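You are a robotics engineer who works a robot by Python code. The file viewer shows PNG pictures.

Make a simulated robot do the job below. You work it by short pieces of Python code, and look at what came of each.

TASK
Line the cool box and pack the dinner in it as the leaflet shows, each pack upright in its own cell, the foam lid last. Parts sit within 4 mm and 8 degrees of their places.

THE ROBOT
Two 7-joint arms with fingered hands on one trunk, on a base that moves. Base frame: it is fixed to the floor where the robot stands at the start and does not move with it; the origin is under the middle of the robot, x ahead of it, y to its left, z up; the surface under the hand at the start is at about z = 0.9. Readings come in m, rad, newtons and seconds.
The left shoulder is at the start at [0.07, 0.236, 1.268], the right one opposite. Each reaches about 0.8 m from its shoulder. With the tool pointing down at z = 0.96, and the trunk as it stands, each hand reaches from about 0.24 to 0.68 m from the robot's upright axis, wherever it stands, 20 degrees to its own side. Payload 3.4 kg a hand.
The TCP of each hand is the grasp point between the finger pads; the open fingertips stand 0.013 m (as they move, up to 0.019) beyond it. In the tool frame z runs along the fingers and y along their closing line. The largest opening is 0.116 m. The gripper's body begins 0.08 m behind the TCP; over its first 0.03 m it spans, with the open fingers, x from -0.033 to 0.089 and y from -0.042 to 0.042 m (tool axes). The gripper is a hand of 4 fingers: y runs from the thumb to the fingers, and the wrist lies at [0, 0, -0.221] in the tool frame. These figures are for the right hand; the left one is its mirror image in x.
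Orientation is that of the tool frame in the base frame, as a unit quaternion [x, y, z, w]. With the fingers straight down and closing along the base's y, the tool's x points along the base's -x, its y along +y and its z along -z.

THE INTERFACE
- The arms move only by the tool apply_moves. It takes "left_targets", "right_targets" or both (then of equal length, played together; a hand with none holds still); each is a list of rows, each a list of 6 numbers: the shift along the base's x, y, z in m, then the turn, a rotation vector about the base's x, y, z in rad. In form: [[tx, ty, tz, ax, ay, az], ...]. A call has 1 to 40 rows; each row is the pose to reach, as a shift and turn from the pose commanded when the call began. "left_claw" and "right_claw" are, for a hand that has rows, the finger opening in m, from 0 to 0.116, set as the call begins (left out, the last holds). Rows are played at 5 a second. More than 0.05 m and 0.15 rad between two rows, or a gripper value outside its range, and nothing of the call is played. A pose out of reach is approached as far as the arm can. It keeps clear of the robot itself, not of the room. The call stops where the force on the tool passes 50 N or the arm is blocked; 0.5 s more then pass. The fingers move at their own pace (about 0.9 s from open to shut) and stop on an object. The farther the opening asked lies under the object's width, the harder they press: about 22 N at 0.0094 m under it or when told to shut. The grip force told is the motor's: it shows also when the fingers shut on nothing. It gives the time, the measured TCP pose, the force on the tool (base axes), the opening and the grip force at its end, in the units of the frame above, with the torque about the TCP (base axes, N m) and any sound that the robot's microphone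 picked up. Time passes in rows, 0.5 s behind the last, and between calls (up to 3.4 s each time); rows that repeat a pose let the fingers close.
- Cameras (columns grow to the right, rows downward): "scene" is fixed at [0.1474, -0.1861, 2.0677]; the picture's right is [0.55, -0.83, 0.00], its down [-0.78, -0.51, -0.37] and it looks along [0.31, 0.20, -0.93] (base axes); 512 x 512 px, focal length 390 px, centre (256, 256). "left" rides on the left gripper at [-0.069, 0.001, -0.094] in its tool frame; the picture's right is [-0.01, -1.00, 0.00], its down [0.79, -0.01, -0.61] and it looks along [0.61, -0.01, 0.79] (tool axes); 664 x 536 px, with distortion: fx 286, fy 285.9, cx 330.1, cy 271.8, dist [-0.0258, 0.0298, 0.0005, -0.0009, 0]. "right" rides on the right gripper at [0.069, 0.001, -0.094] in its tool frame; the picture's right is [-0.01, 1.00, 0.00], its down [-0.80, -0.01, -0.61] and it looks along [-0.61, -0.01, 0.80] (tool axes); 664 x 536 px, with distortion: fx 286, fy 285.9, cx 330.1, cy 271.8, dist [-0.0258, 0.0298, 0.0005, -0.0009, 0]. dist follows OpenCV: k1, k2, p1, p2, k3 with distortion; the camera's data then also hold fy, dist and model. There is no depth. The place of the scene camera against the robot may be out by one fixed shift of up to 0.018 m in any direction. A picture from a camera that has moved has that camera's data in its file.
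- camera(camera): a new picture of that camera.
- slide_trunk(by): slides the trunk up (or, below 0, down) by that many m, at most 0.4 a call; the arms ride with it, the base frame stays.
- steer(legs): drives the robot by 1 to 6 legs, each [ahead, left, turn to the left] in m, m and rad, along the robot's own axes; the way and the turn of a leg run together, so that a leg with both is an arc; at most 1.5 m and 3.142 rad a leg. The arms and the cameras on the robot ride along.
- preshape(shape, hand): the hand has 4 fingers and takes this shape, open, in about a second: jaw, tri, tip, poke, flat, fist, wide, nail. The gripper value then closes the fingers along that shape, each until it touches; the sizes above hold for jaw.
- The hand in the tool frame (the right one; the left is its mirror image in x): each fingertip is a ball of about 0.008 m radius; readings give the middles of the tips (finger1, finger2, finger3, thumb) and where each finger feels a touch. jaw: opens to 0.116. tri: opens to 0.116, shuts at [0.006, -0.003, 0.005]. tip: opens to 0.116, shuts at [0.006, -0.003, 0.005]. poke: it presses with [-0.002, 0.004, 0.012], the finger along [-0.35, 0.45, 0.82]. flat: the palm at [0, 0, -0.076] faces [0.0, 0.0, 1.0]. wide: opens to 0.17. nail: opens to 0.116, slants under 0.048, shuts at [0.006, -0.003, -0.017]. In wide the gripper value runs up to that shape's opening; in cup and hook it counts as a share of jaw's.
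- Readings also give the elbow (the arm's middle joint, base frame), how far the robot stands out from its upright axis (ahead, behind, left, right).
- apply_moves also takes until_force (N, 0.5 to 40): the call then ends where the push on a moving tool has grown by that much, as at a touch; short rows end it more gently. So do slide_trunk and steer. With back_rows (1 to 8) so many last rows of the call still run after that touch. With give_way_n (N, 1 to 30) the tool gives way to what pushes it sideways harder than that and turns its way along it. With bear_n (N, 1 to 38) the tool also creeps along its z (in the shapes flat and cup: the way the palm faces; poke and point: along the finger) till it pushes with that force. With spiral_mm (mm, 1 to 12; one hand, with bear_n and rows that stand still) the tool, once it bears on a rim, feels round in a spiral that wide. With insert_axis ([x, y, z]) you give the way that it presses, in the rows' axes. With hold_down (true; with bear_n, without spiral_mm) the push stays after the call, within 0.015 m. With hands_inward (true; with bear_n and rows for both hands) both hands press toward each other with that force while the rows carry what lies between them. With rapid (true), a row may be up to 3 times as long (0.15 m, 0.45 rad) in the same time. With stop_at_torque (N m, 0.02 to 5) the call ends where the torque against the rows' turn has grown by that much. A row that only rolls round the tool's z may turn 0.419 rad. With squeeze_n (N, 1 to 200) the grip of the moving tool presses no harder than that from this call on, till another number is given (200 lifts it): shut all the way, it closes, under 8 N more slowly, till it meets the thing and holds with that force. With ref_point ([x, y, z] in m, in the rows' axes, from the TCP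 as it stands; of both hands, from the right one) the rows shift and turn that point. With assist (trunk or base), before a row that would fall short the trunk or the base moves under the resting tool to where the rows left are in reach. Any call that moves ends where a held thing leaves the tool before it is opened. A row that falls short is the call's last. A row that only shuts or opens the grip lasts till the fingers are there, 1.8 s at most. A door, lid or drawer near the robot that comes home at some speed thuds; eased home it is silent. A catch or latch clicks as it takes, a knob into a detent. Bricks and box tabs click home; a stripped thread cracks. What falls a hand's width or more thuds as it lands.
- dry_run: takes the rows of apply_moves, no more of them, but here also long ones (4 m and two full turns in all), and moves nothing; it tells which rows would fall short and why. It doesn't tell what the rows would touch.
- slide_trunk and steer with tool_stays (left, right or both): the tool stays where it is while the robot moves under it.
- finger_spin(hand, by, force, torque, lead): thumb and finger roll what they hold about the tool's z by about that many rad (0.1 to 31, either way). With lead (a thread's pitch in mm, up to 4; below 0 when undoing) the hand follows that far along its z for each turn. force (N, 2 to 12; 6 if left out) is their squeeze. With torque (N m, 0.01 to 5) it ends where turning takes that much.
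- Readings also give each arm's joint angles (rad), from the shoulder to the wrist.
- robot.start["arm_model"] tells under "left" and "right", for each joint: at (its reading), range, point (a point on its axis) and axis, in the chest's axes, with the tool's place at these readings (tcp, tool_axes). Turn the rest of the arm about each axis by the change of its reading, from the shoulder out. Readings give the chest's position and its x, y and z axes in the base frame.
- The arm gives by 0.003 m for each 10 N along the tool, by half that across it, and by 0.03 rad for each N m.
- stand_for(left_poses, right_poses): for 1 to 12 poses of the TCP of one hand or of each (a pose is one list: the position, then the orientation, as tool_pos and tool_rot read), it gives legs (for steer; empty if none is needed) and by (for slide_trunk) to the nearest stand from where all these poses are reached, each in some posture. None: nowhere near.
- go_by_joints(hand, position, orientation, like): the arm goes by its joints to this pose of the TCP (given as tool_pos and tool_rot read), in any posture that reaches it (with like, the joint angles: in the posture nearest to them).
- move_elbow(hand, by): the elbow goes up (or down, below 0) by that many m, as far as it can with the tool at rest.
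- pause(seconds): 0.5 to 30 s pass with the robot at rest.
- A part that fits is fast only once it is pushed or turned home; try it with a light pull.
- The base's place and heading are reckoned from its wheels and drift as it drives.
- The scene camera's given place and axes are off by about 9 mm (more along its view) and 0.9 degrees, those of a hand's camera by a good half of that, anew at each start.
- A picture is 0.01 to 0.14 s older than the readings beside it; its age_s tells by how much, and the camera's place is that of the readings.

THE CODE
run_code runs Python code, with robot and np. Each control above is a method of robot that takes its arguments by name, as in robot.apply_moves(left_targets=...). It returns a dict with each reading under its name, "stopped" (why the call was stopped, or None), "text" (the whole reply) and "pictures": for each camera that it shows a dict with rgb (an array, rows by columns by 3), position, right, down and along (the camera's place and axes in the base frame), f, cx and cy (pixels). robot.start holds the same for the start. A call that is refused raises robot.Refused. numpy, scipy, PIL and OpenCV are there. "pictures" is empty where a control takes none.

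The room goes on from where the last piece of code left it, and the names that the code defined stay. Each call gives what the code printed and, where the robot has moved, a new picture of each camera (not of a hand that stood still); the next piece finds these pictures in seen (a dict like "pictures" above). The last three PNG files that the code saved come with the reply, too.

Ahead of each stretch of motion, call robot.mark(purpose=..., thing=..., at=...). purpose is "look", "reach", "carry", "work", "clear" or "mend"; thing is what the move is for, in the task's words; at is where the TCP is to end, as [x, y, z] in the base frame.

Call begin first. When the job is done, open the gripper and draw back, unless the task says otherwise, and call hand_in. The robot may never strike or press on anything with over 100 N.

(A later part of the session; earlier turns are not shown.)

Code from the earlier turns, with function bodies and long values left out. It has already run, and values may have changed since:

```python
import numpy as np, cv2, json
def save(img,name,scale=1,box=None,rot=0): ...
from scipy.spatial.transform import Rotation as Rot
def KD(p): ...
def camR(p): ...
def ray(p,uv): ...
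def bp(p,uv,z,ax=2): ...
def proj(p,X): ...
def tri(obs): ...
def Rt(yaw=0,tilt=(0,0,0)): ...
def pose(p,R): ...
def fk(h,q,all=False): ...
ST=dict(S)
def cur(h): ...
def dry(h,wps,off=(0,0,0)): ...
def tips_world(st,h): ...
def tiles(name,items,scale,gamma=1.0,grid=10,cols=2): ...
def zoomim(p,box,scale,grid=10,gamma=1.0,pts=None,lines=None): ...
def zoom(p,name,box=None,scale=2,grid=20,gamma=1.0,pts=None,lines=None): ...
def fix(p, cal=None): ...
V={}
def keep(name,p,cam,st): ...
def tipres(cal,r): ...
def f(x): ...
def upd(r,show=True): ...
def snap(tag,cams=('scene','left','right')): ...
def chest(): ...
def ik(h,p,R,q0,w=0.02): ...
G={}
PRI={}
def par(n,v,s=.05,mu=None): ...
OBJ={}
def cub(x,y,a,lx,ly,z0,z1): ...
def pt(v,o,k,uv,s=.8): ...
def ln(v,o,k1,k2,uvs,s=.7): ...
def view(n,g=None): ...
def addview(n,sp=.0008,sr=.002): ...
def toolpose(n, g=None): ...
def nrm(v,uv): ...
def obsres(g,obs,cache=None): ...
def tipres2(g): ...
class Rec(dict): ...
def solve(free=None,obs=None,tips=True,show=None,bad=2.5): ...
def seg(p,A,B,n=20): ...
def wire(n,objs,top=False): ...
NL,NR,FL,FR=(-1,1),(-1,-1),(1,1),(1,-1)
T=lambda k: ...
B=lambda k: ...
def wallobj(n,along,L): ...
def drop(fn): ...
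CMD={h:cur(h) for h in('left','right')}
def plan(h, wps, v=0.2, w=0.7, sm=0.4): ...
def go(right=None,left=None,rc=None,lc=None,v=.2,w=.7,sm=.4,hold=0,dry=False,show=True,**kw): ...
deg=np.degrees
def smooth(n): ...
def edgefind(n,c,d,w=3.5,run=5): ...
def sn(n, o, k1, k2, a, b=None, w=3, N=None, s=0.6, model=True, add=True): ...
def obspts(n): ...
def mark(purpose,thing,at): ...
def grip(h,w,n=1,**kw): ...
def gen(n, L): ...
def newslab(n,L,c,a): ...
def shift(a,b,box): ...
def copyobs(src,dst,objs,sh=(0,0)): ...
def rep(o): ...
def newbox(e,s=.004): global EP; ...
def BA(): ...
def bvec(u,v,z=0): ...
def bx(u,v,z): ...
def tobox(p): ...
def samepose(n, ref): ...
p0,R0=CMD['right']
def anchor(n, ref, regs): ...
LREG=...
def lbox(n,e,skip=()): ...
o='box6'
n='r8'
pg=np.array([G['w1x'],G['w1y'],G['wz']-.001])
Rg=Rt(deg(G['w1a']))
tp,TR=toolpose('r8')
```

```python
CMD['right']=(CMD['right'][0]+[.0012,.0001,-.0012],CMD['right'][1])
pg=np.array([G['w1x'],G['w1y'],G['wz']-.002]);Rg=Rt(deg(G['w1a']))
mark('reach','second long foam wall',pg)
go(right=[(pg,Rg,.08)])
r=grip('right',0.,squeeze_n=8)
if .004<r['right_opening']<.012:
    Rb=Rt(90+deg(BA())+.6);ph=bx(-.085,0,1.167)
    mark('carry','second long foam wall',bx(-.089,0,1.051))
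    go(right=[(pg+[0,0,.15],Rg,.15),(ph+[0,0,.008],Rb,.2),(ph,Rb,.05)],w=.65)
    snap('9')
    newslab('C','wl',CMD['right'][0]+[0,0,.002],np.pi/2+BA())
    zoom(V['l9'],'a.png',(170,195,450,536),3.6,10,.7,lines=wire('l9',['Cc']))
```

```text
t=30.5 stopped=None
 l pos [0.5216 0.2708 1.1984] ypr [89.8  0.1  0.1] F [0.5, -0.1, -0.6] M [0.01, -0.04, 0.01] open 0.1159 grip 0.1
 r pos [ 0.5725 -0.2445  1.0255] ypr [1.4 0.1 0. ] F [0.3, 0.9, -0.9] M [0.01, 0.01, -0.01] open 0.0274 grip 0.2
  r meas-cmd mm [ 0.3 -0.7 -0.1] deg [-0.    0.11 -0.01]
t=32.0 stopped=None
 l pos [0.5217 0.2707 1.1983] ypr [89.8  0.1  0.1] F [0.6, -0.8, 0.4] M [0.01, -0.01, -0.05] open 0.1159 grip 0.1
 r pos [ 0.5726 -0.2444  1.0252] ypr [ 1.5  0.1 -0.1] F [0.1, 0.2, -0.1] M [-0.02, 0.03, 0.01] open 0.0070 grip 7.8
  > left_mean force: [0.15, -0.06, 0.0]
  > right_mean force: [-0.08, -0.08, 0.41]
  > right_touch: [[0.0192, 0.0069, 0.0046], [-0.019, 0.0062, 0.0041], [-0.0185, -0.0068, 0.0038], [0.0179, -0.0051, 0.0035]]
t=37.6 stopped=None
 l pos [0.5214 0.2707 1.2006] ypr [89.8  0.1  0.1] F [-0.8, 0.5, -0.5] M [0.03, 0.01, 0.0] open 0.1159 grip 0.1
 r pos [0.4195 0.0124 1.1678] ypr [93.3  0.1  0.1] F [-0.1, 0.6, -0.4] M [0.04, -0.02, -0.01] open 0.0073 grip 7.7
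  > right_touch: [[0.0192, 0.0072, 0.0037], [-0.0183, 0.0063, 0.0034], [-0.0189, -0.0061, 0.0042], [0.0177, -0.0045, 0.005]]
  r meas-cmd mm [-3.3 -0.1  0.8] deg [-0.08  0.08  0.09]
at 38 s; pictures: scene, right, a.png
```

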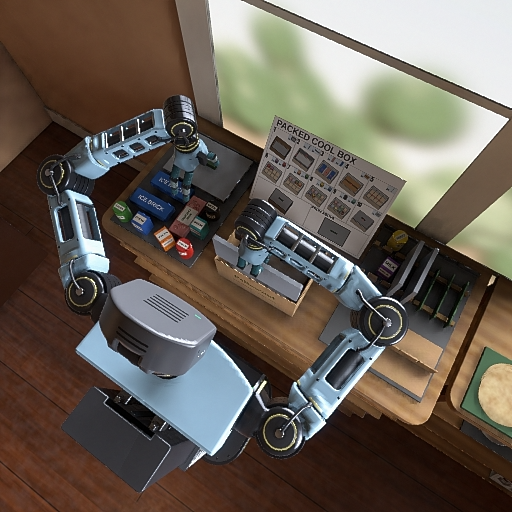

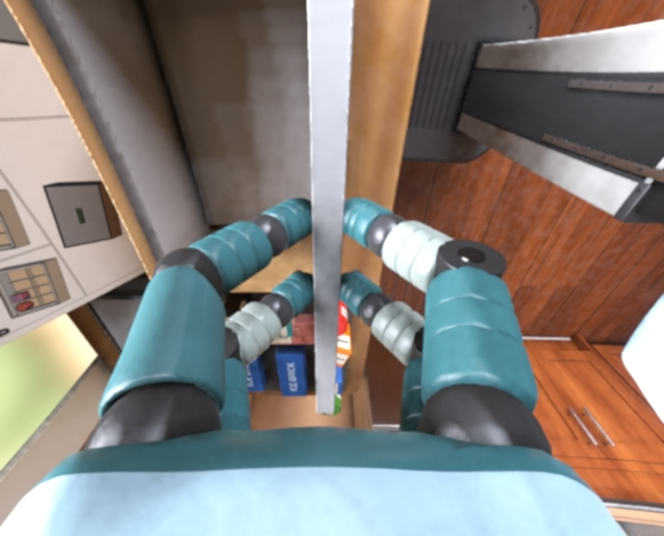

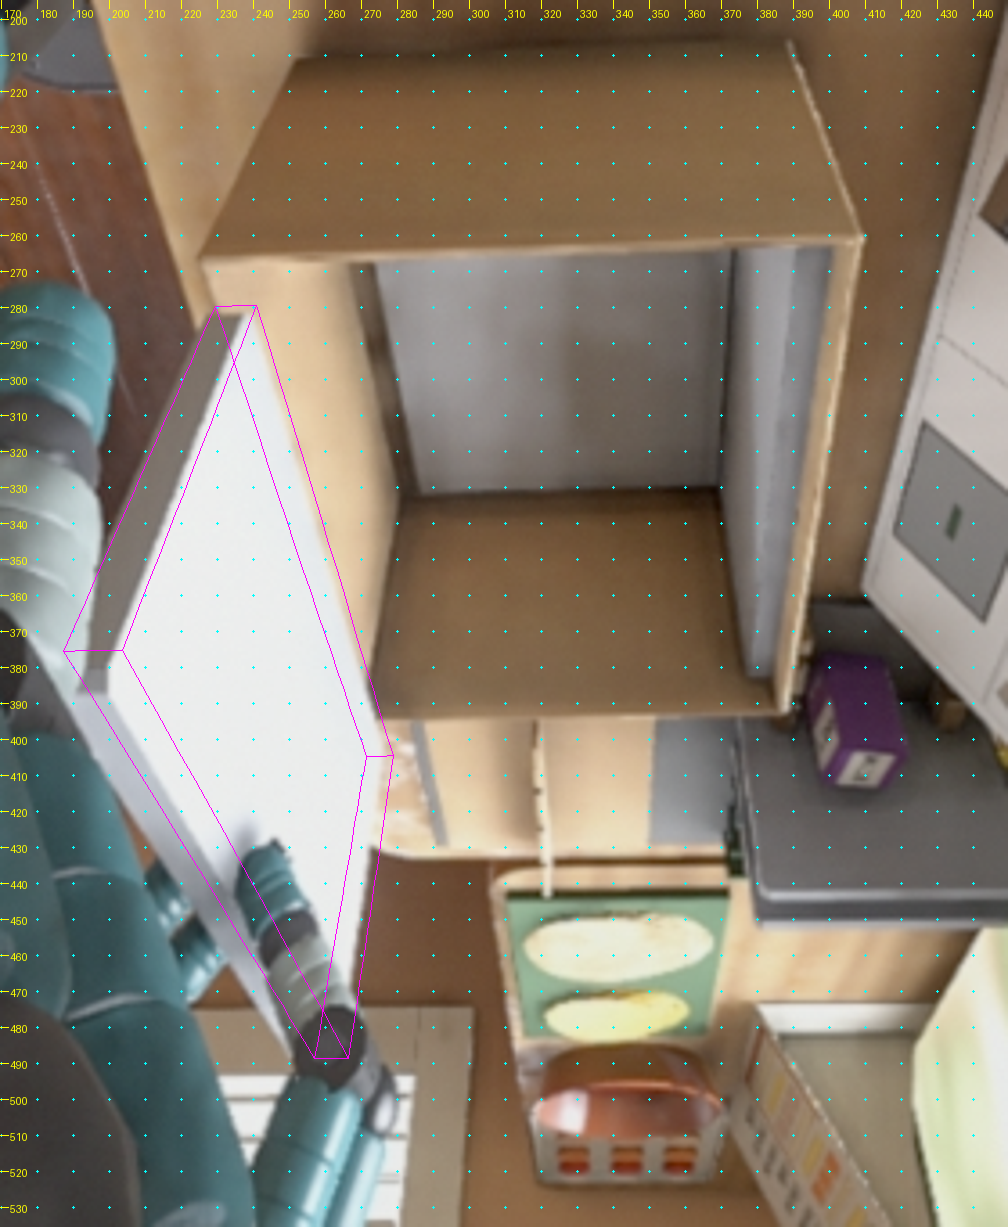

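```python
def leftview(n,ref='l6'):
    samepose(n,ref)
    for i in range(6): PRI[f'{n}_{i}']=(G[f'{n}_{i}'],.001 if i<3 else .002)
    anchor(n,ref,LREG)
leftview('l9')
print(shift('l6','l9',(340,200,420,300)))
tiles('a.png',[(V['l9'],(205,255,265,325)),(V['l9'],(175,345,235,415)),(V['l9'],(245,370,305,440)),(V['l9'],(225,440,285,510))],9,gamma=1.2,grid=5)
zoom(V['r9'],'b.png',(0,0,460,430),2.8,10,.7,lines=wire('r9',['box6','flo6','Ct']))
```

```text
anchor (180, 90, 260, 150) [ 0.12 -0.05] 0.99
  anchor (340, 85, 400, 145) [ 0.11 -0.07] 0.99
  anchor (270, 0, 360, 75) [ 0.11 -0.1 ] 1.0
  anchor (440, 215, 478, 285) [ 0.1  -0.04] 1.0
  anchor (305, 440, 370, 500) [ 0.06 -0.01] 0.96
  anchor (228, 470, 305, 530) [ 0.01 -0.04] 0.47
(array([0.4521, 0.1247], dtype=float32), 0.5731014127524495)
at 38 s; pictures: a.png, b.png
```

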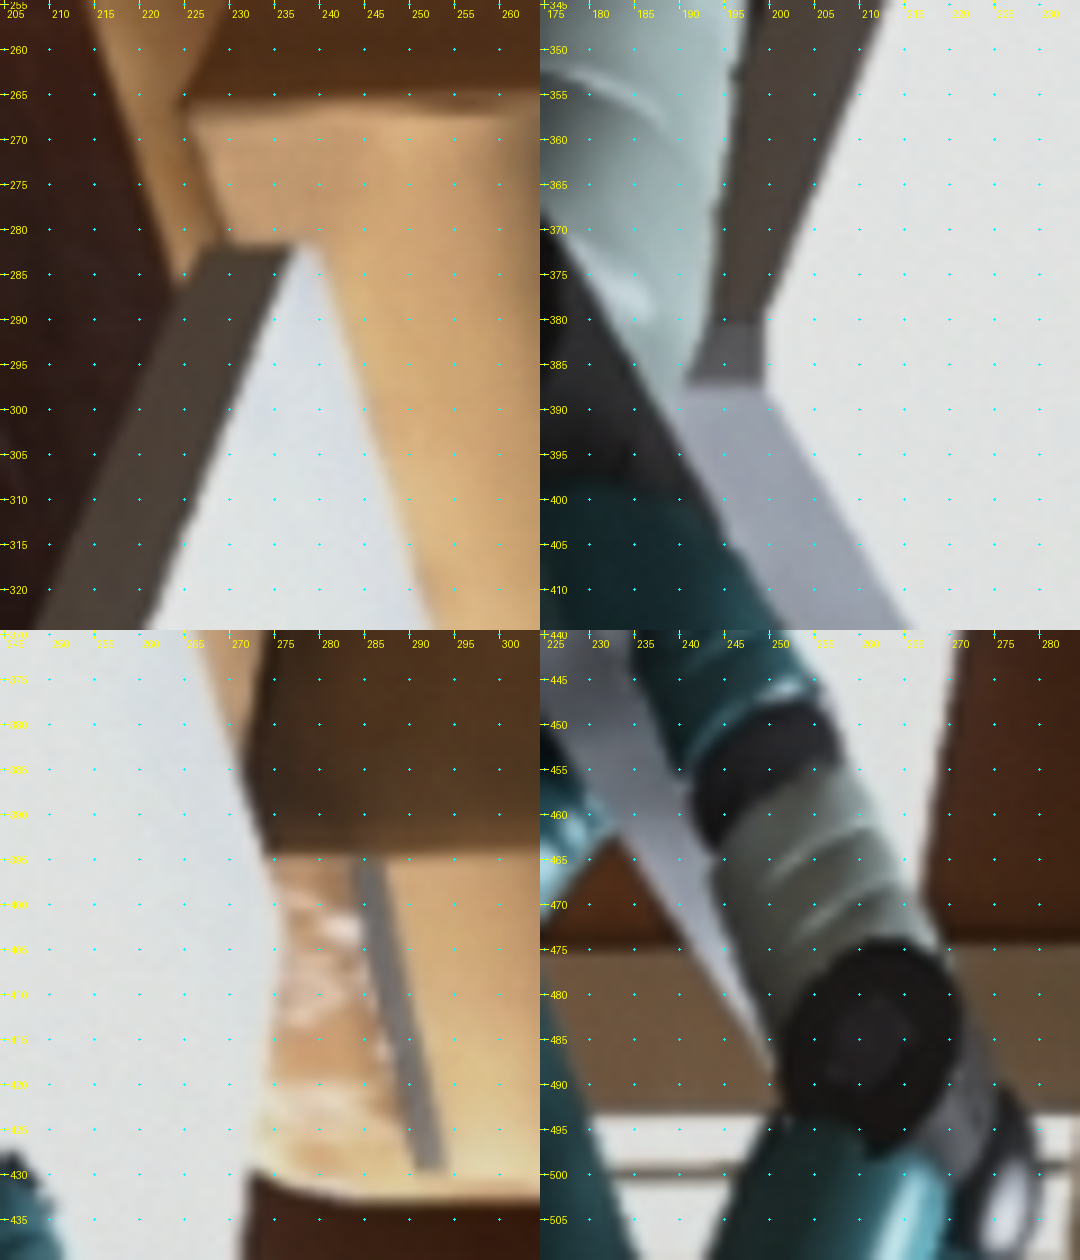

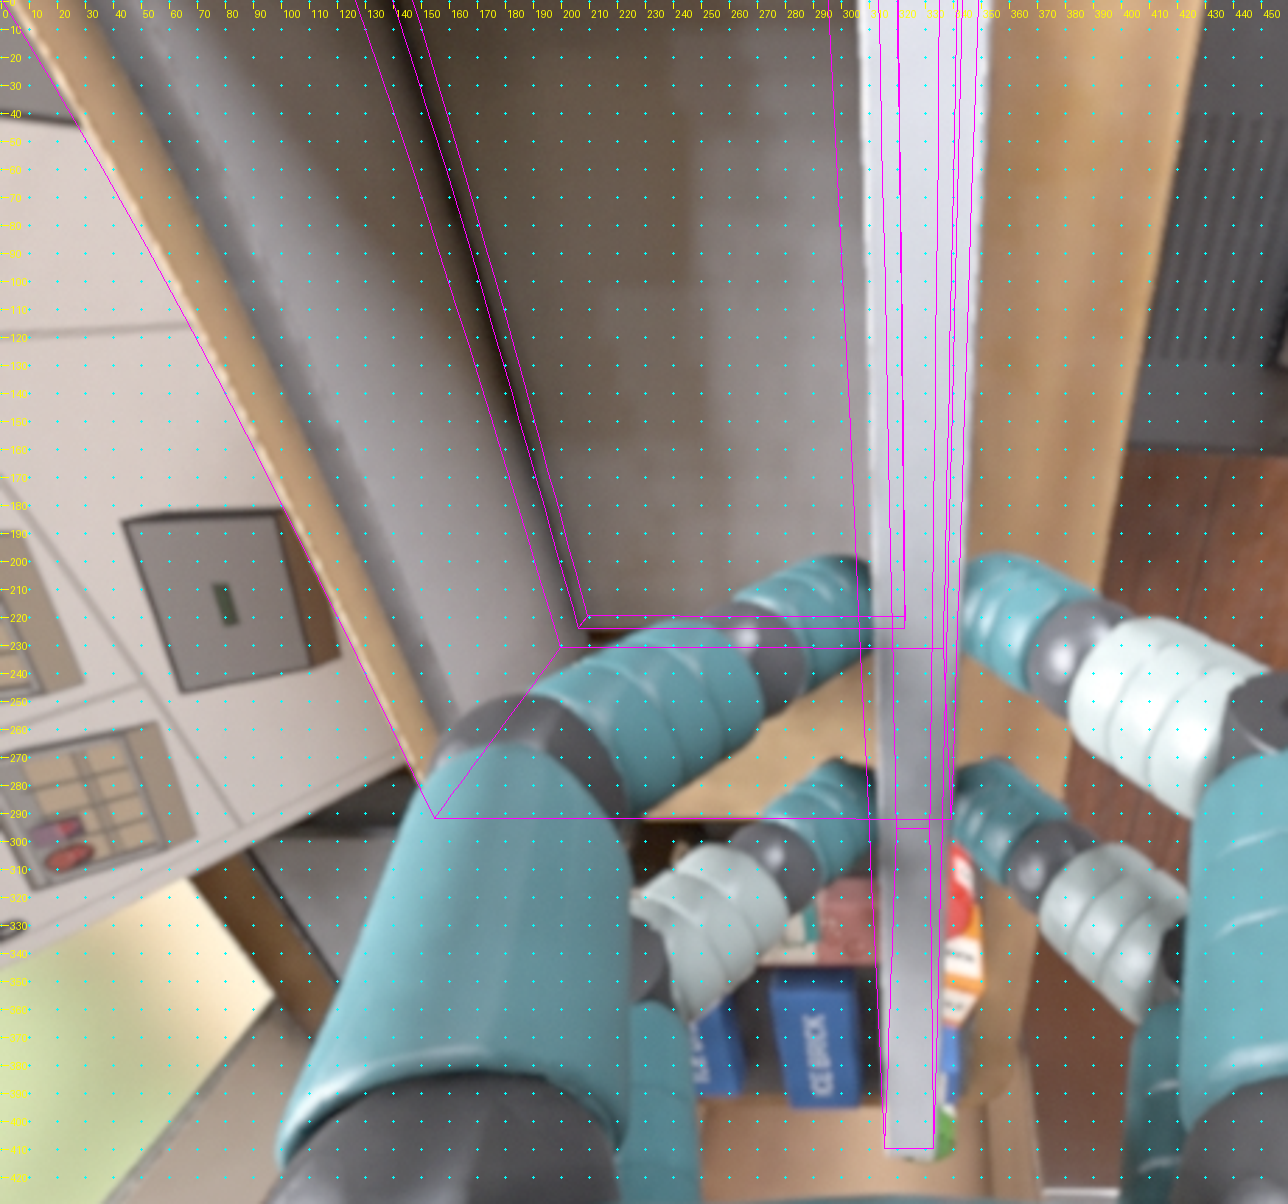

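```python
n='l9'
copyobs('l6','l9',('box6',),(.1,-.05));drop(lambda o:o[0]=='l9' and o[1]=='box6' and o[2]==T(NR))
pt(n,'Cc',(1,1,0),(226.7,282));pt(n,'Cc',(1,-1,0),(237.8,281.5));pt(n,'Cc',(1,-1,1),(199.6,380));pt(n,'Ct',(1,-1,1),(199.6,387.3))
ln(n,'Ct',(1,-1,0),(-1,-1,0),[(241,286),(252.7,323),(273.5,393)]);ln(n,'Cc',(-1,-1,0),(-1,-1,1),[(272.3,431),(270.5,442),(266.7,468)]);ln(n,'Ct',(1,1,1),(-1,1,1),[(234,464),(249.7,487)]);ln(n,'Ct',(1,-1,1),(-1,-1,1),[(216,414)]);ln(n,'Cc',(1,1,0),(1,1,1),[(208.5,323)])
n='r9'
sn(n,'Ct',(1,-1,1),(-1,-1,1),(306,8),(311,180),model=False,w=2);sn(n,'Ct',(1,1,1),(-1,1,1),(353.5,8),(346,180),model=False,w=2)
sn(n,'Ct',(1,-1,1),(-1,-1,1),(316,403),model=False,w=2);sn(n,'Ct',(1,1,1),(-1,1,1),(334.5,385),model=False,w=2);sn(n,'Ct',(1,1,1),(1,-1,1),(325,413.5),model=False,w=2)
sn(n,'box6',T(FL),T(FR),(30,45),(140,265),w=2.5);sn(n,'box6',T(NL),T(FL),(238,292),(265,292));sn(n,'flo6',T(FL),T(FR),(144,8),(197,185),w=3)
solve(show=lambda n:n[0] in 'Cb' and '_' not in n or n in('wl','ct'))
rep('C');tp,TR=toolpose('r9');print(tp,CMD['right'][0],(Rot.from_matrix(TR)*Rt().inv()).as_euler('ZYX',degrees=True))
```

```text
r9 Ct (1, -1, 1) (-1, -1, 1) [10.2, 8.4, 6.0]
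   r9 Ct (1, 1, 1) (-1, 1, 1) [10.0, 8.1, 6.1]
   r9 Ct (1, -1, 1) (-1, -1, 1) [-0.2]
   r9 Ct (1, 1, 1) (-1, 1, 1) [-0.3]
   r9 Ct (1, 1, 1) (1, -1, 1) [-2.8]
   r9 box6 (1, 1, 1) (1, -1, 1) [1.4, 0.6, 0.3]
   r9 box6 (-1, 1, 1) (1, 1, 1) [-0.3, 0.0]
   r9 flo6 (1, 1, 1) (1, -1, 1) [2.4, 1.8, -1.7]
rms 0.71 n 171
  bad ('l1', 'flo', (-1, -1, 1), (1, -1, 1)) [-1.9]
  bad ('r3', 's1', (-1, -1, 1), (1, -1, 1)) [2.  1.6]
bx=0.5057(0.4) by=0.0161(0.4) ba=0.0396(1.5) bw=0.1992(0.4) bl=0.2678(0.5) bz=1.0360(0.4) ct=0.0027(0.2) wl=0.2604(0.6) bx6=0.5076(0.3) by6=0.0164(0.4) ba6=0.0456(1.4) Cx=0.4211(0.4) Cy=0.0106(0.8) Cz=1.1703(0.5) Ca=1.6078(1.8) Cp=-0.0123(3.6) Cr=0.0031(4.5)
   (1, 1, 0) [ -92.   129.8 1053.2]
   (1, -1, 0) [ -79.8  129.7 1053.2]
   (-1, 1, 0) [ -94.2 -130.6 1050. ]
   (-1, -1, 0) [ -82.1 -130.7 1050. ]
   (1, 1, 1) [ -91.6  128.3 1171.9]
   (1, -1, 1) [ -79.5  128.2 1171.9]
   (-1, 1, 1) [ -93.9 -132.  1168.7]
   (-1, -1, 1) [ -81.7 -132.1 1168.7]
  inner half [ 96.9 131.2] floor half [ 79.8 114.4] rim 1.036
[0.4214 0.0131 1.1677] [0.4228 0.0125 1.167 ] [93.3131  0.0896 -0.1031]
at 38 s; pictures: none, as the robot has not moved
```

```python
p0,R0=CMD['right']
R1=Rot.from_rotvec(bvec(-.006,0,BA()+np.pi/2-G['Ca']))*R0
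p1=p0+bvec(.0006,.0008,0)
r=go(right=[(p1+[0,0,-.006],R1,.025),(p1+[0,0,-.026],R1,.025)],sm=.2,until_force=3)
if not r['stopped']:
    p2=p1+bvec(-.0022,0);p2[2]=1.0505
    pm=p1.copy();pm[2]=1.075
    r=go(right=[(pm,R1,.07),(p2,Rot.from_rotvec(bvec(0,.004,0))*R1,.05)])
snap('10');leftview('l10')
print(shift('l9','l10',(340,200,420,300)),shift('l9','l10',(340,310,400,398)))
zoom(V['l10'],'a.png',(190,195,450,450),4,10,.7)
```

```text
t=39.7 stopped=None
 l pos [0.5214 0.2708 1.2006] ypr [89.8  0.1  0.1] F [-0.2, 0.3, 0.3] M [0.01, 0.03, 0.03] open 0.1159 grip 0.1
 r pos [0.422  0.0134 1.1414] ypr [93.9  0.2  0.1] F [-0.4, -0.4, -0.1] M [-0.02, -0.02, -0.01] open 0.0073 grip 7.4
  > right_touch: [[0.0193, 0.0065, 0.0042], [-0.0177, 0.0056, 0.0043], [-0.0188, -0.0066, 0.0043], [0.0181, -0.006, 0.0051]]
  r meas-cmd mm [-1.3  0.1  0.4] deg [0.1  0.09 0.15]
t=42.2 stopped=None
 l pos [0.5214 0.2709 1.2006] ypr [89.8  0.1  0.1] F [0.1, 0.0, 0.6] M [0.01, 0.02, -0.03] open 0.1159 grip 0.1
 r pos [0.42   0.0119 1.05  ] ypr [93.7  0.4  0.3] F [-0.5, 0.2, 0.7] M [0.0, 0.02, -0.01] open 0.0073 grip 8.2
  > right_touch: [[0.0191, 0.007, 0.0042], [-0.0178, 0.0056, 0.0037], [-0.019, -0.0065, 0.0042], [0.0176, -0.0053, 0.0055]]
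  r meas-cmd mm [-1.1 -1.3 -0.5] deg [-0.06  0.02 -0.01]
  anchor (180, 90, 260, 150) [0.14 0.1 ] 0.98
  anchor (340, 85, 400, 145) [0.11 0.15] 0.99
  anchor (270, 0, 360, 75) [0.16 0.14] 0.99
  anchor (440, 215, 478, 285) [0.04 0.06] 1.0
  anchor (305, 440, 370, 500) [ 0.03 -0.01] 0.96
  anchor (228, 470, 305, 530) [ 0.19 -0.01] 0.56
(array([0.0449, 0.2144], dtype=float32), 0.9497705165663735) (array([0.0284, 0.1272], dtype=float32), 0.957102053540194)
at 42 s; pictures: scene, right, a.png
```

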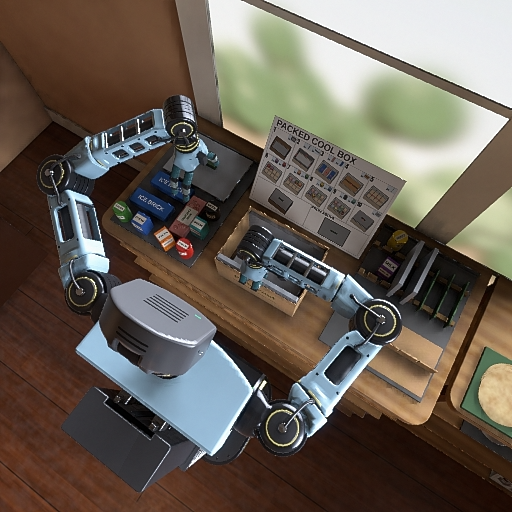

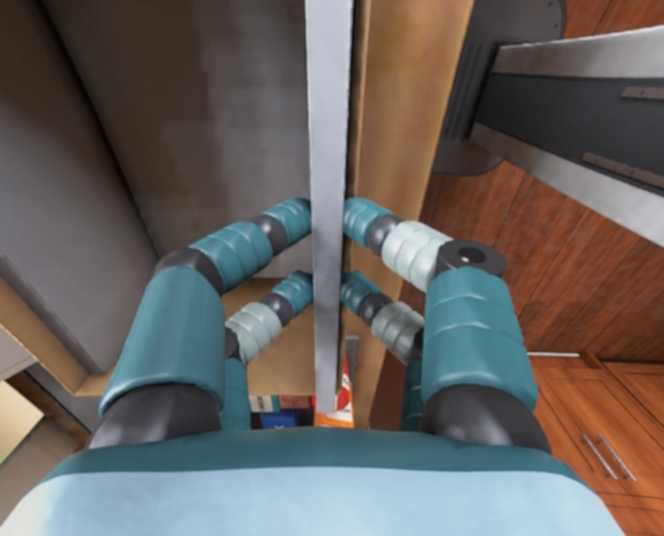

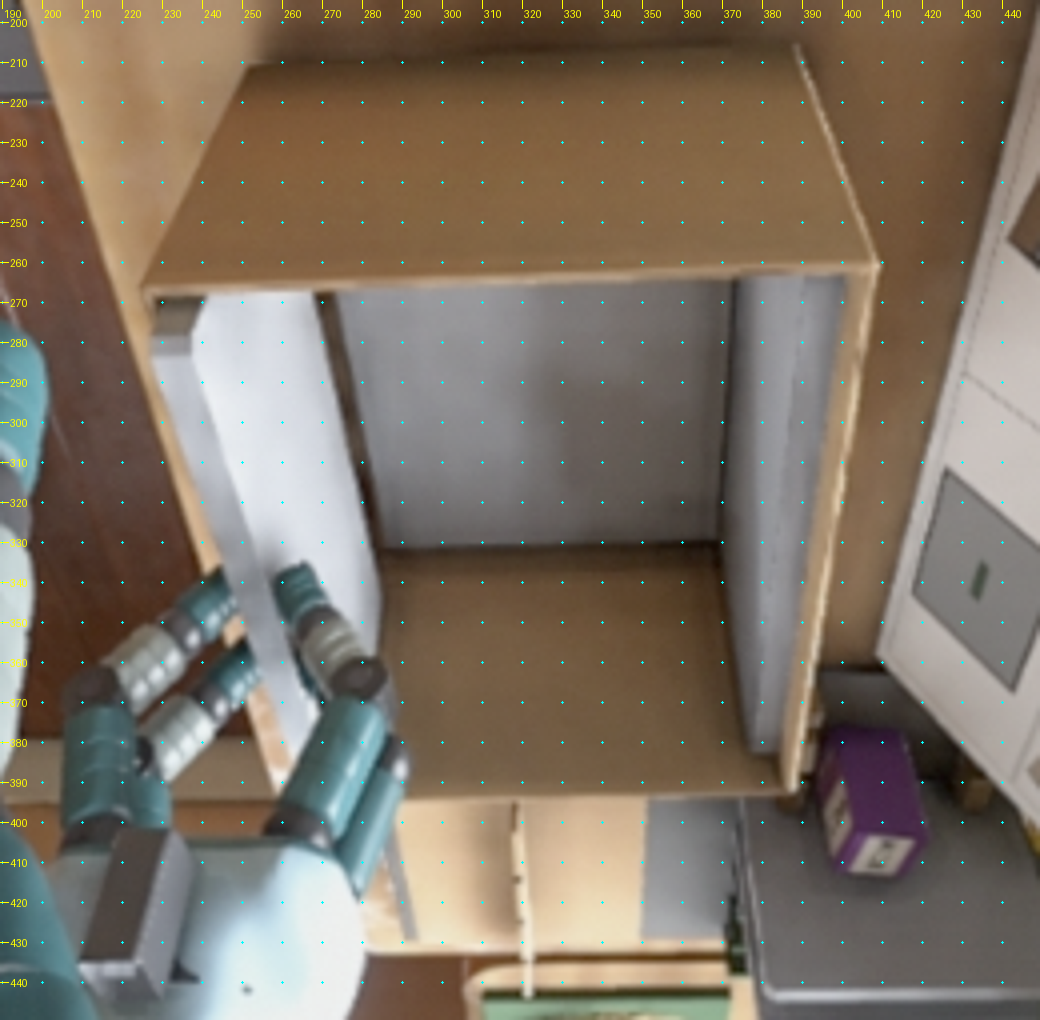

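```python
def prune(keepviews):
    pass
newslab('D','wl',CMD['right'][0]+[-.001,0,.003],np.pi/2+BA())
n='l10'
copyobs('l9','l10',('box6',),(.05,.15))
tiles('a.png',[(V['l10'],(215,255,290,310)),(V['l10'],(235,305,310,400))],9,gamma=.9,grid=5)
sn(n,'Dt',(1,-1,0),(-1,-1,0),(268.7,271),(283,329),model=False,w=2,N=4);sn(n,'flo6',T(NR),T(NL),(274,271),(283,318),model=False,w=2,N=4)
pt(n,'Dc',(1,-1,1),(237.7,278.5));pt(n,'Dt',(1,-1,1),(237.5,283));pt(n,'Dt',(1,1,1),(227.3,283))
n='r10'
sn(n,'Dt',(1,-1,1),(-1,-1,1),(305.5,8),(311,180),model=False,w=2.5);sn(n,'Dt',(1,1,1),(-1,1,1),(353,8),(346,180),model=False,w=2.5)
sn(n,'Dt',(1,-1,1),(-1,-1,1),(316,385),model=False,w=2);sn(n,'Dt',(1,1,1),(-1,1,1),(335,385),model=False,w=2);sn(n,'Dt',(1,1,1),(1,-1,1),(325,412.5),model=False,w=2)
sn(n,'box6',T(FL),T(FR),(10,338),(65,388),w=3);sn(n,'box6',T(NL),T(FL),(255,395),(305,395),w=3);sn(n,'flo6',T(FL),T(FR),(60,8),(152,235),w=4)
zoom(V['r10'],'b.png',(280,0,420,430),3,10,.6,lines=wire('r10',['box6','inn6'],True),pts=obspts('r10'))
solve(show=lambda n:n[0] in 'D' and '_' not in n or n in('wl','ct'))
rep('D')
```

```text
l10 Dt (1, -1, 0) (-1, -1, 0) [1.5, 1.2, 1.1, 0.8]
   l10 flo6 (-1, -1, 1) (-1, 1, 1) [-0.1, 0.1, -0.0, -0.2]
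   r10 Dt (1, -1, 1) (-1, -1, 1) [-1.8, -1.6, -1.1]
   r10 Dt (1, 1, 1) (-1, 1, 1) [-1.3, -1.1, -0.7]
   r10 Dt (1, -1, 1) (-1, -1, 1) [-0.7]
   r10 Dt (1, 1, 1) (-1, 1, 1) [-0.1]
   r10 Dt (1, 1, 1) (1, -1, 1) [-2.0]
   r10 box6 (1, 1, 1) (1, -1, 1) [-0.8, -0.3, -0.3]
   r10 box6 (-1, 1, 1) (1, 1, 1) [-2.0, -2.4]
   r10 flo6 (1, 1, 1) (1, -1, 1) [-0.6, -0.5, 0.2]
rms 0.69 n 189
  bad ('l1', 'flo', (-1, -1, 1), (1, -1, 1)) [-2.]
  bad ('r3', 's1', (-1, -1, 1), (1, -1, 1)) [2.  1.6]
ct=0.0027(0.2) wl=0.2603(0.6) Dx=0.4204(0.4) Dy=0.0116(0.7) Dz=1.0544(0.9) Da=1.6173(2.2) Dp=-0.0033(6.8) Dr=0.0161(6.3)
   (1, 1, 0) [-95.4 129.4 936.3]
   (1, -1, 0) [-83.3 129.4 936.1]
   (-1, 1, 0) [ -95.3 -130.8  935.5]
   (-1, -1, 0) [ -83.1 -130.8  935.3]
   (1, 1, 1) [ -93.5  129.  1054.9]
   (1, -1, 1) [ -81.4  129.  1054.7]
   (-1, 1, 1) [ -93.3 -131.2 1054.1]
   (-1, -1, 1) [ -81.2 -131.2 1053.9]
  inner half [ 96.8 131.2] floor half [ 79.8 114.4] rim 1.0362
at 42 s; pictures: a.png, b.png
```

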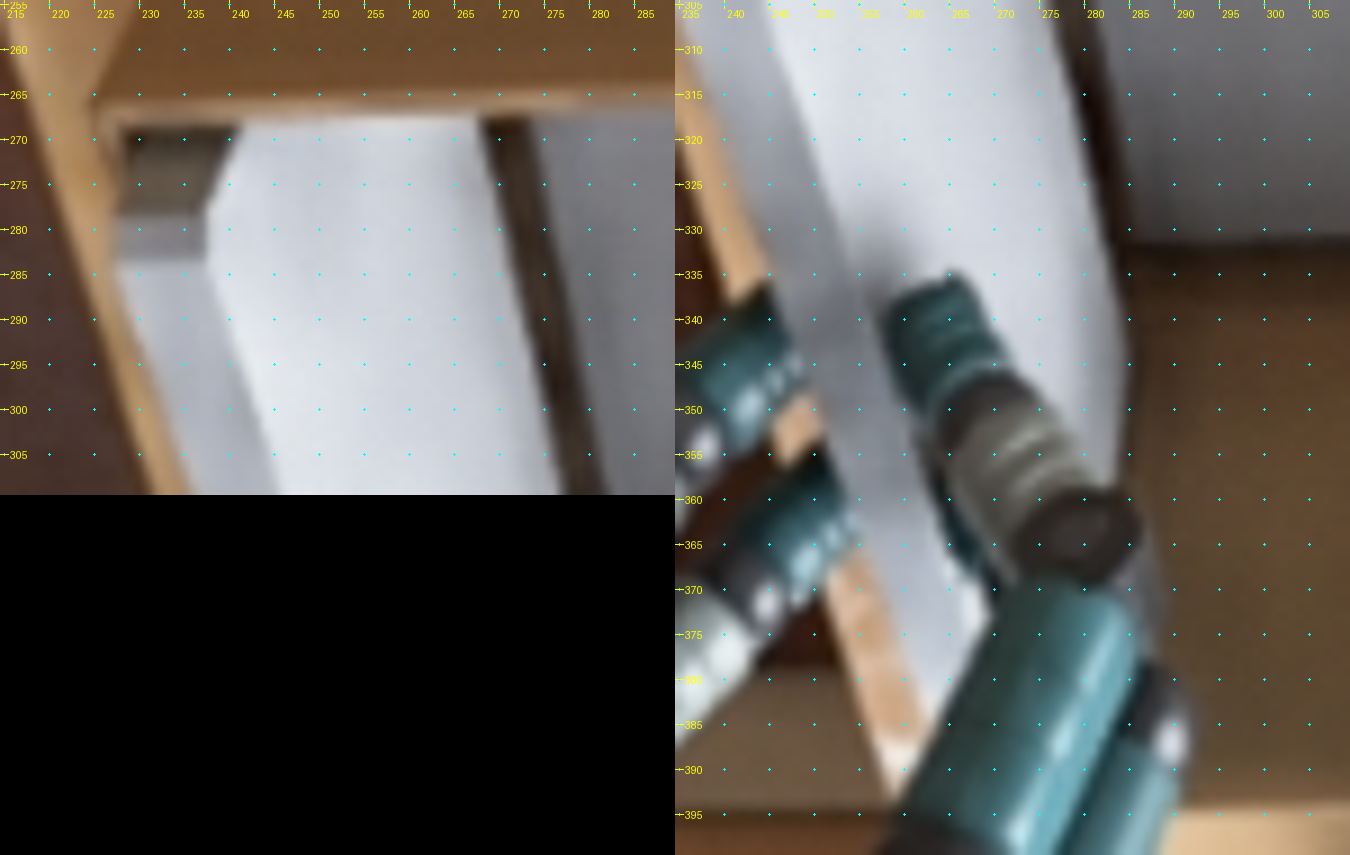

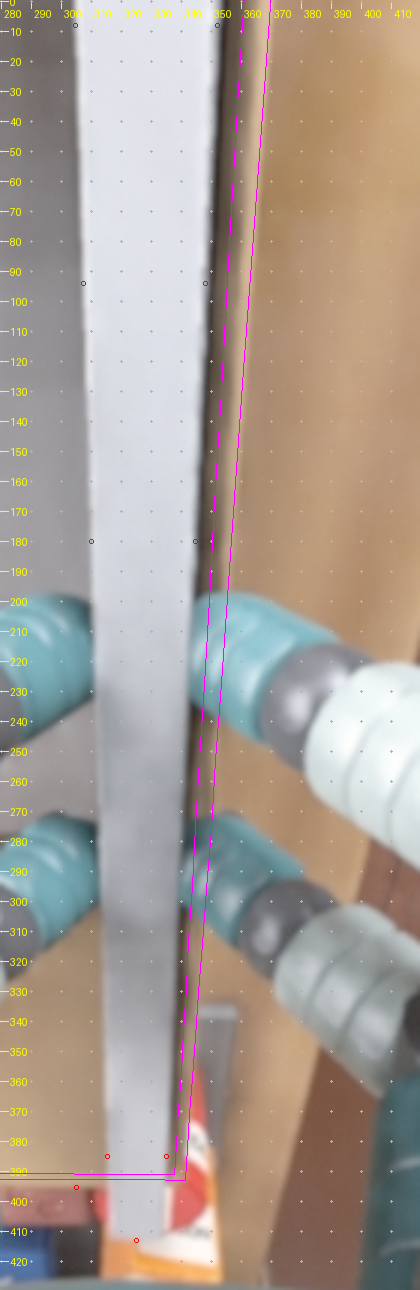

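```python
p0,R0=CMD['right']
mark('clear','second long foam wall',p0+[0,0,.05])
grip('right',.028)
pg=np.array([G['s1x']-.024,G['s1y']-.024*G['s1a'],G['wz']-.001]);Rg=Rt(deg(G['s1a']))
W=[(p0+[0,0,.045],R0,.15),(pg+[-.01,0,.06],Rg),(pg+[0,0,.045],Rg,.08)]
go(right=W+[(pg,Rg,.08)],dry=True)
mark('reach','short foam wall',pg)
go(right=W)
snap('11');leftview('l11')
print(ST['right_joint angles'],ST['chest position'])
zoom(V['l11'],'a.png',(210,195,450,450),4.2,10,.7)
zoom(V['r11'],'b.png',None,2,20,.7,lines=wire('r11',['box6','s1t','s2t']))
```

```text
t=43.4 stopped=None
 l pos [0.5214 0.2708 1.2006] ypr [89.8  0.1  0.1] F [0.0, -0.1, 0.0] M [0.0, 0.01, 0.0] open 0.1159 grip 0.1
 r pos [0.4202 0.0119 1.05  ] ypr [93.7  0.4  0.3] F [0.2, 0.1, 0.6] M [-0.04, 0.0, 0.02] open 0.0272 grip 0.1
  > left_mean force: [-0.03, -0.09, 0.0]
  > right_mean force: [0.18, -0.03, -0.18]
20 every row is in reach
t=48.0 stopped=None
 l pos [0.5201 0.2699 1.1989] ypr [89.8  0.1  0.1] F [0.2, 1.0, 0.3] M [0.04, 0.01, -0.02] open 0.1159 grip 0.0
 r pos [ 0.6832 -0.3317  1.0733] ypr [ 0.9  0.  -0.1] F [0.0, 0.6, 0.2] M [-0.02, -0.03, 0.0] open 0.0272 grip 0.1
  r meas-cmd mm [-2.3  0.5  1.5] deg [-0.11 -0.    0.34]
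  anchor (180, 90, 260, 150) [-0.04 -0.96] 0.98
  anchor (340, 85, 400, 145) [ 0.11 -1.01] 0.98
  anchor (270, 0, 360, 75) [ 0.09 -1.15] 0.97
  anchor (440, 215, 478, 285) [ 0.19 -0.49] 0.99
  anchor (305, 440, 370, 500) [0.02 0.17] 0.95
  anchor (228, 470, 305, 530) [0.02 0.28] 0.98
[1.609, 0.579, -1.56, 0.771, -1.574, 1.614, 1.749] [0.0653, -0.0002, 1.2724]
at 48 s; pictures: scene, right, a.png, b.png
```

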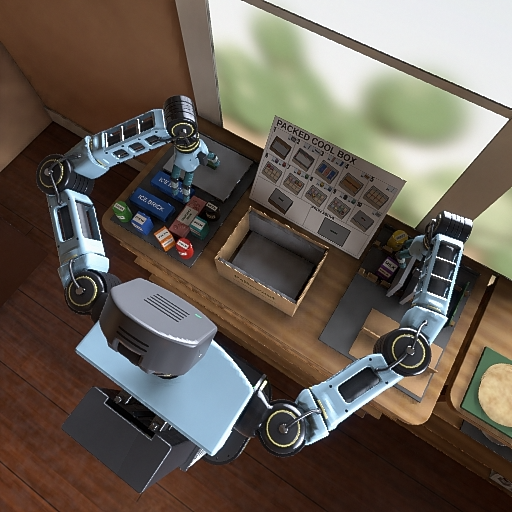

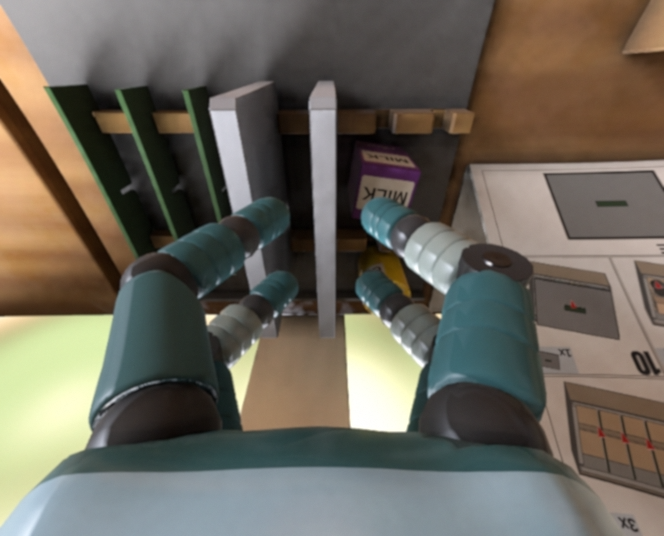

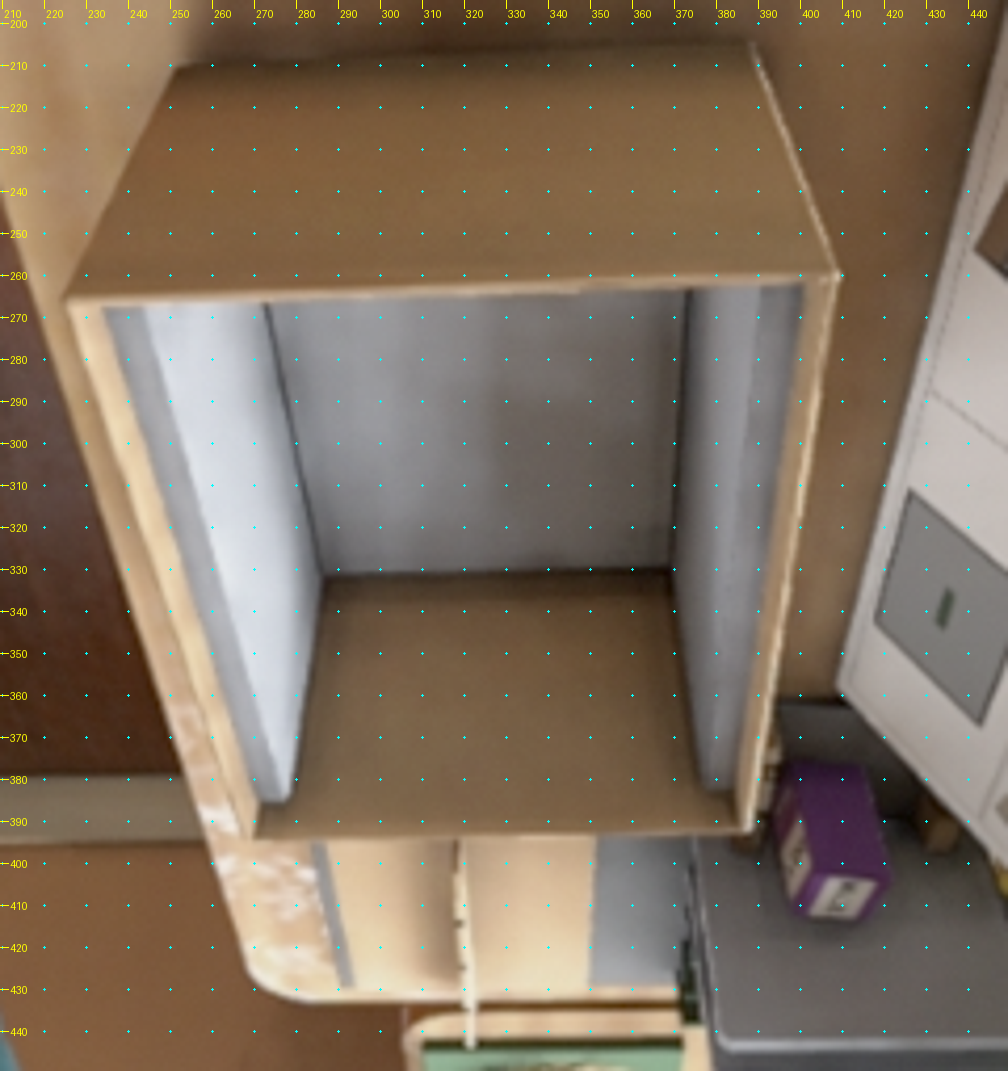

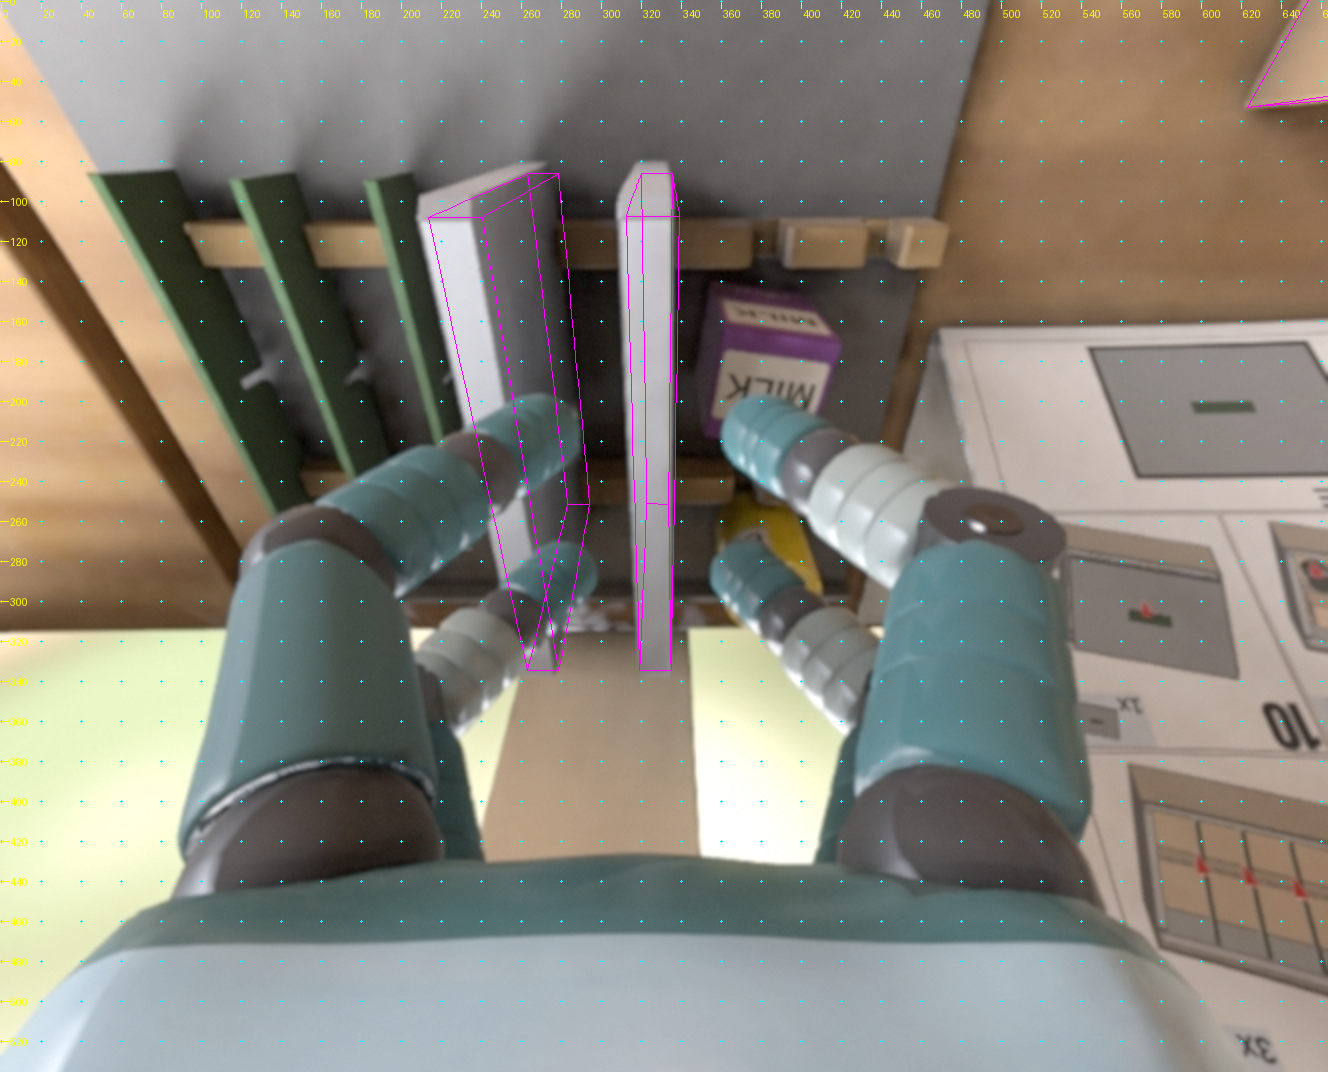

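```python
tiles('a.png',[(V['l6'],(340,320,455,420)),(V['l10'],(195,320,310,420))],6,gamma=.7,grid=5)
n='r11'
sn(n,'s1',T(NR),T(FR),(308.5,120),(317.5,325),model=False,w=2);sn(n,'s1',T(NL),T(FL),(335.5,120),(335,325),model=False,w=2);sn(n,'s1t',T(FL),T(FR),(326,337),model=False,w=2);sn(n,'s1t',T(NL),T(NR),(322,109),model=False,w=2.5)
sn(n,'s1c',B(NL),B(NR),(325,80),model=False,w=2)
sn(n,'s2',T(NR),T(FR),(212,120),(231,200),model=False,w=2.5);sn(n,'s2',T(NL),T(FL),(238.5,120),(250,195),model=False,w=2.5);sn(n,'s2t',T(NL),T(NR),(222,110),model=False,w=2.5);sn(n,'s2t',T(FL),T(FR),(269,337),model=False,w=2)
pt(n,'box6',B(FR),(622,53.5),1.2)
n='l11';copyobs('l8','l11',('box6','Ft'),(0,0.05))
newslab('N','wl',bx(-.089,0,1.0225),np.pi/2+BA())
sn(n,'Nt',(1,1,1),(-1,1,1),(234.5,271),(268,375),model=False,w=2);sn(n,'Nt',(1,-1,1),(-1,-1,1),(245,271),(266,345),model=False,w=2);sn(n,'Nt',(-1,1,1),(-1,-1,1),(274,385.3),model=False,w=2);sn(n,'Nc',(-1,-1,0),(-1,-1,1),(285.3,338),(279.5,378),model=False,w=2)
solve(show=lambda n:n[0] in 'Ns' and '_' not in n and 'scene' not in n or n in('wl','ct','wz'))
rep('N');rep('F');tp,TR=toolpose('r11');print(tp,CMD['right'][0],(Rot.from_matrix(TR)*Rt().inv()).as_euler('ZYX',degrees=True))
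```

```text
r11 s1 (-1, -1, 1) (1, -1, 1) [3.7, 2.6, 1.0]
   r11 s1 (-1, 1, 1) (1, 1, 1) [3.8, 1.9, 0.3]
   r11 s1t (1, 1, 1) (1, -1, 1) [-1.4]
   r11 s1t (-1, 1, 1) (-1, -1, 1) [-2.1]
   r11 s1c (-1, 1, 0) (-1, -1, 0) [-0.5]
   r11 s2 (-1, -1, 1) (1, -1, 1) [5.0, 4.8, 4.6]
   r11 s2 (-1, 1, 1) (1, 1, 1) [5.6, 5.1, 4.6]
   r11 s2t (-1, 1, 1) (-1, -1, 1) [-2.0]
   r11 s2t (1, 1, 1) (1, -1, 1) [-2.0]
   l11 Nt (1, 1, 1) (-1, 1, 1) [0.8, 0.5, 0.6]
   l11 Nt (1, -1, 1) (-1, -1, 1) [1.3, 1.0, 0.9]
   l11 Nt (-1, 1, 1) (-1, -1, 1) [0.3]
   l11 Nc (-1, -1, 0) (-1, -1, 1) [0.8, 0.3]
rms 0.68 n 207
  bad ('l1', 'flo', (-1, -1, 1), (1, -1, 1)) [-1.9]
  bad ('r3', 's1', (-1, -1, 1), (1, -1, 1)) [2.4 1.9]
ct=0.0027(0.2) wl=0.2604(0.6) wz=1.0279(0.4) s1x=0.7097(0.6) s1y=-0.3319(0.4) s1a=0.0132(2.5) s2x=0.7105(0.6) s2y=-0.3766(0.4) s2a=0.0201(3.3) sl=0.1632(0.7) Nx=0.4177(0.9) Ny=0.0123(2.7) Nz=1.0230(2.0) Na=1.6191(7.3) Np=0.0018(15.0) Nr=0.0064(13.6)
   (1, 1, 0) [-97.2 129.7 904.2]
   (1, -1, 0) [-85.1 129.7 904.1]
   (-1, 1, 0) [ -96.6 -130.7  904.7]
   (-1, -1, 0) [ -84.5 -130.7  904.6]
   (1, 1, 1) [ -96.5  129.9 1022.8]
   (1, -1, 1) [ -84.3  130.  1022.7]
   (-1, 1, 1) [ -95.8 -130.5 1023.3]
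   (-1, -1, 1) [ -83.7 -130.4 1023.2]
  inner half [ 96.8 131.3] floor half [ 79.8 114.4] rim 1.0362
   (1, 1, 0) [ 82.1 129.6 903.7]
   (1, -1, 0) [ 94.2 129.6 903.6]
   (-1, 1, 0) [  82.4 -130.8  903.8]
   (-1, -1, 0) [  94.6 -130.8  903.7]
   (1, 1, 1) [  83.2  129.6 1022.3]
   (1, -1, 1) [  95.3  129.7 1022.2]
   (-1, 1, 1) [  83.6 -130.7 1022.4]
   (-1, -1, 1) [  95.7 -130.7 1022.3]
  inner half [ 96.8 131.3] floor half [ 79.8 114.4] rim 1.0362
[ 0.684  -0.3309  1.0725] [ 0.6855 -0.3322  1.0718] [ 0.7284 -0.08   -0.2971]
at 48 s; pictures: a.png
```

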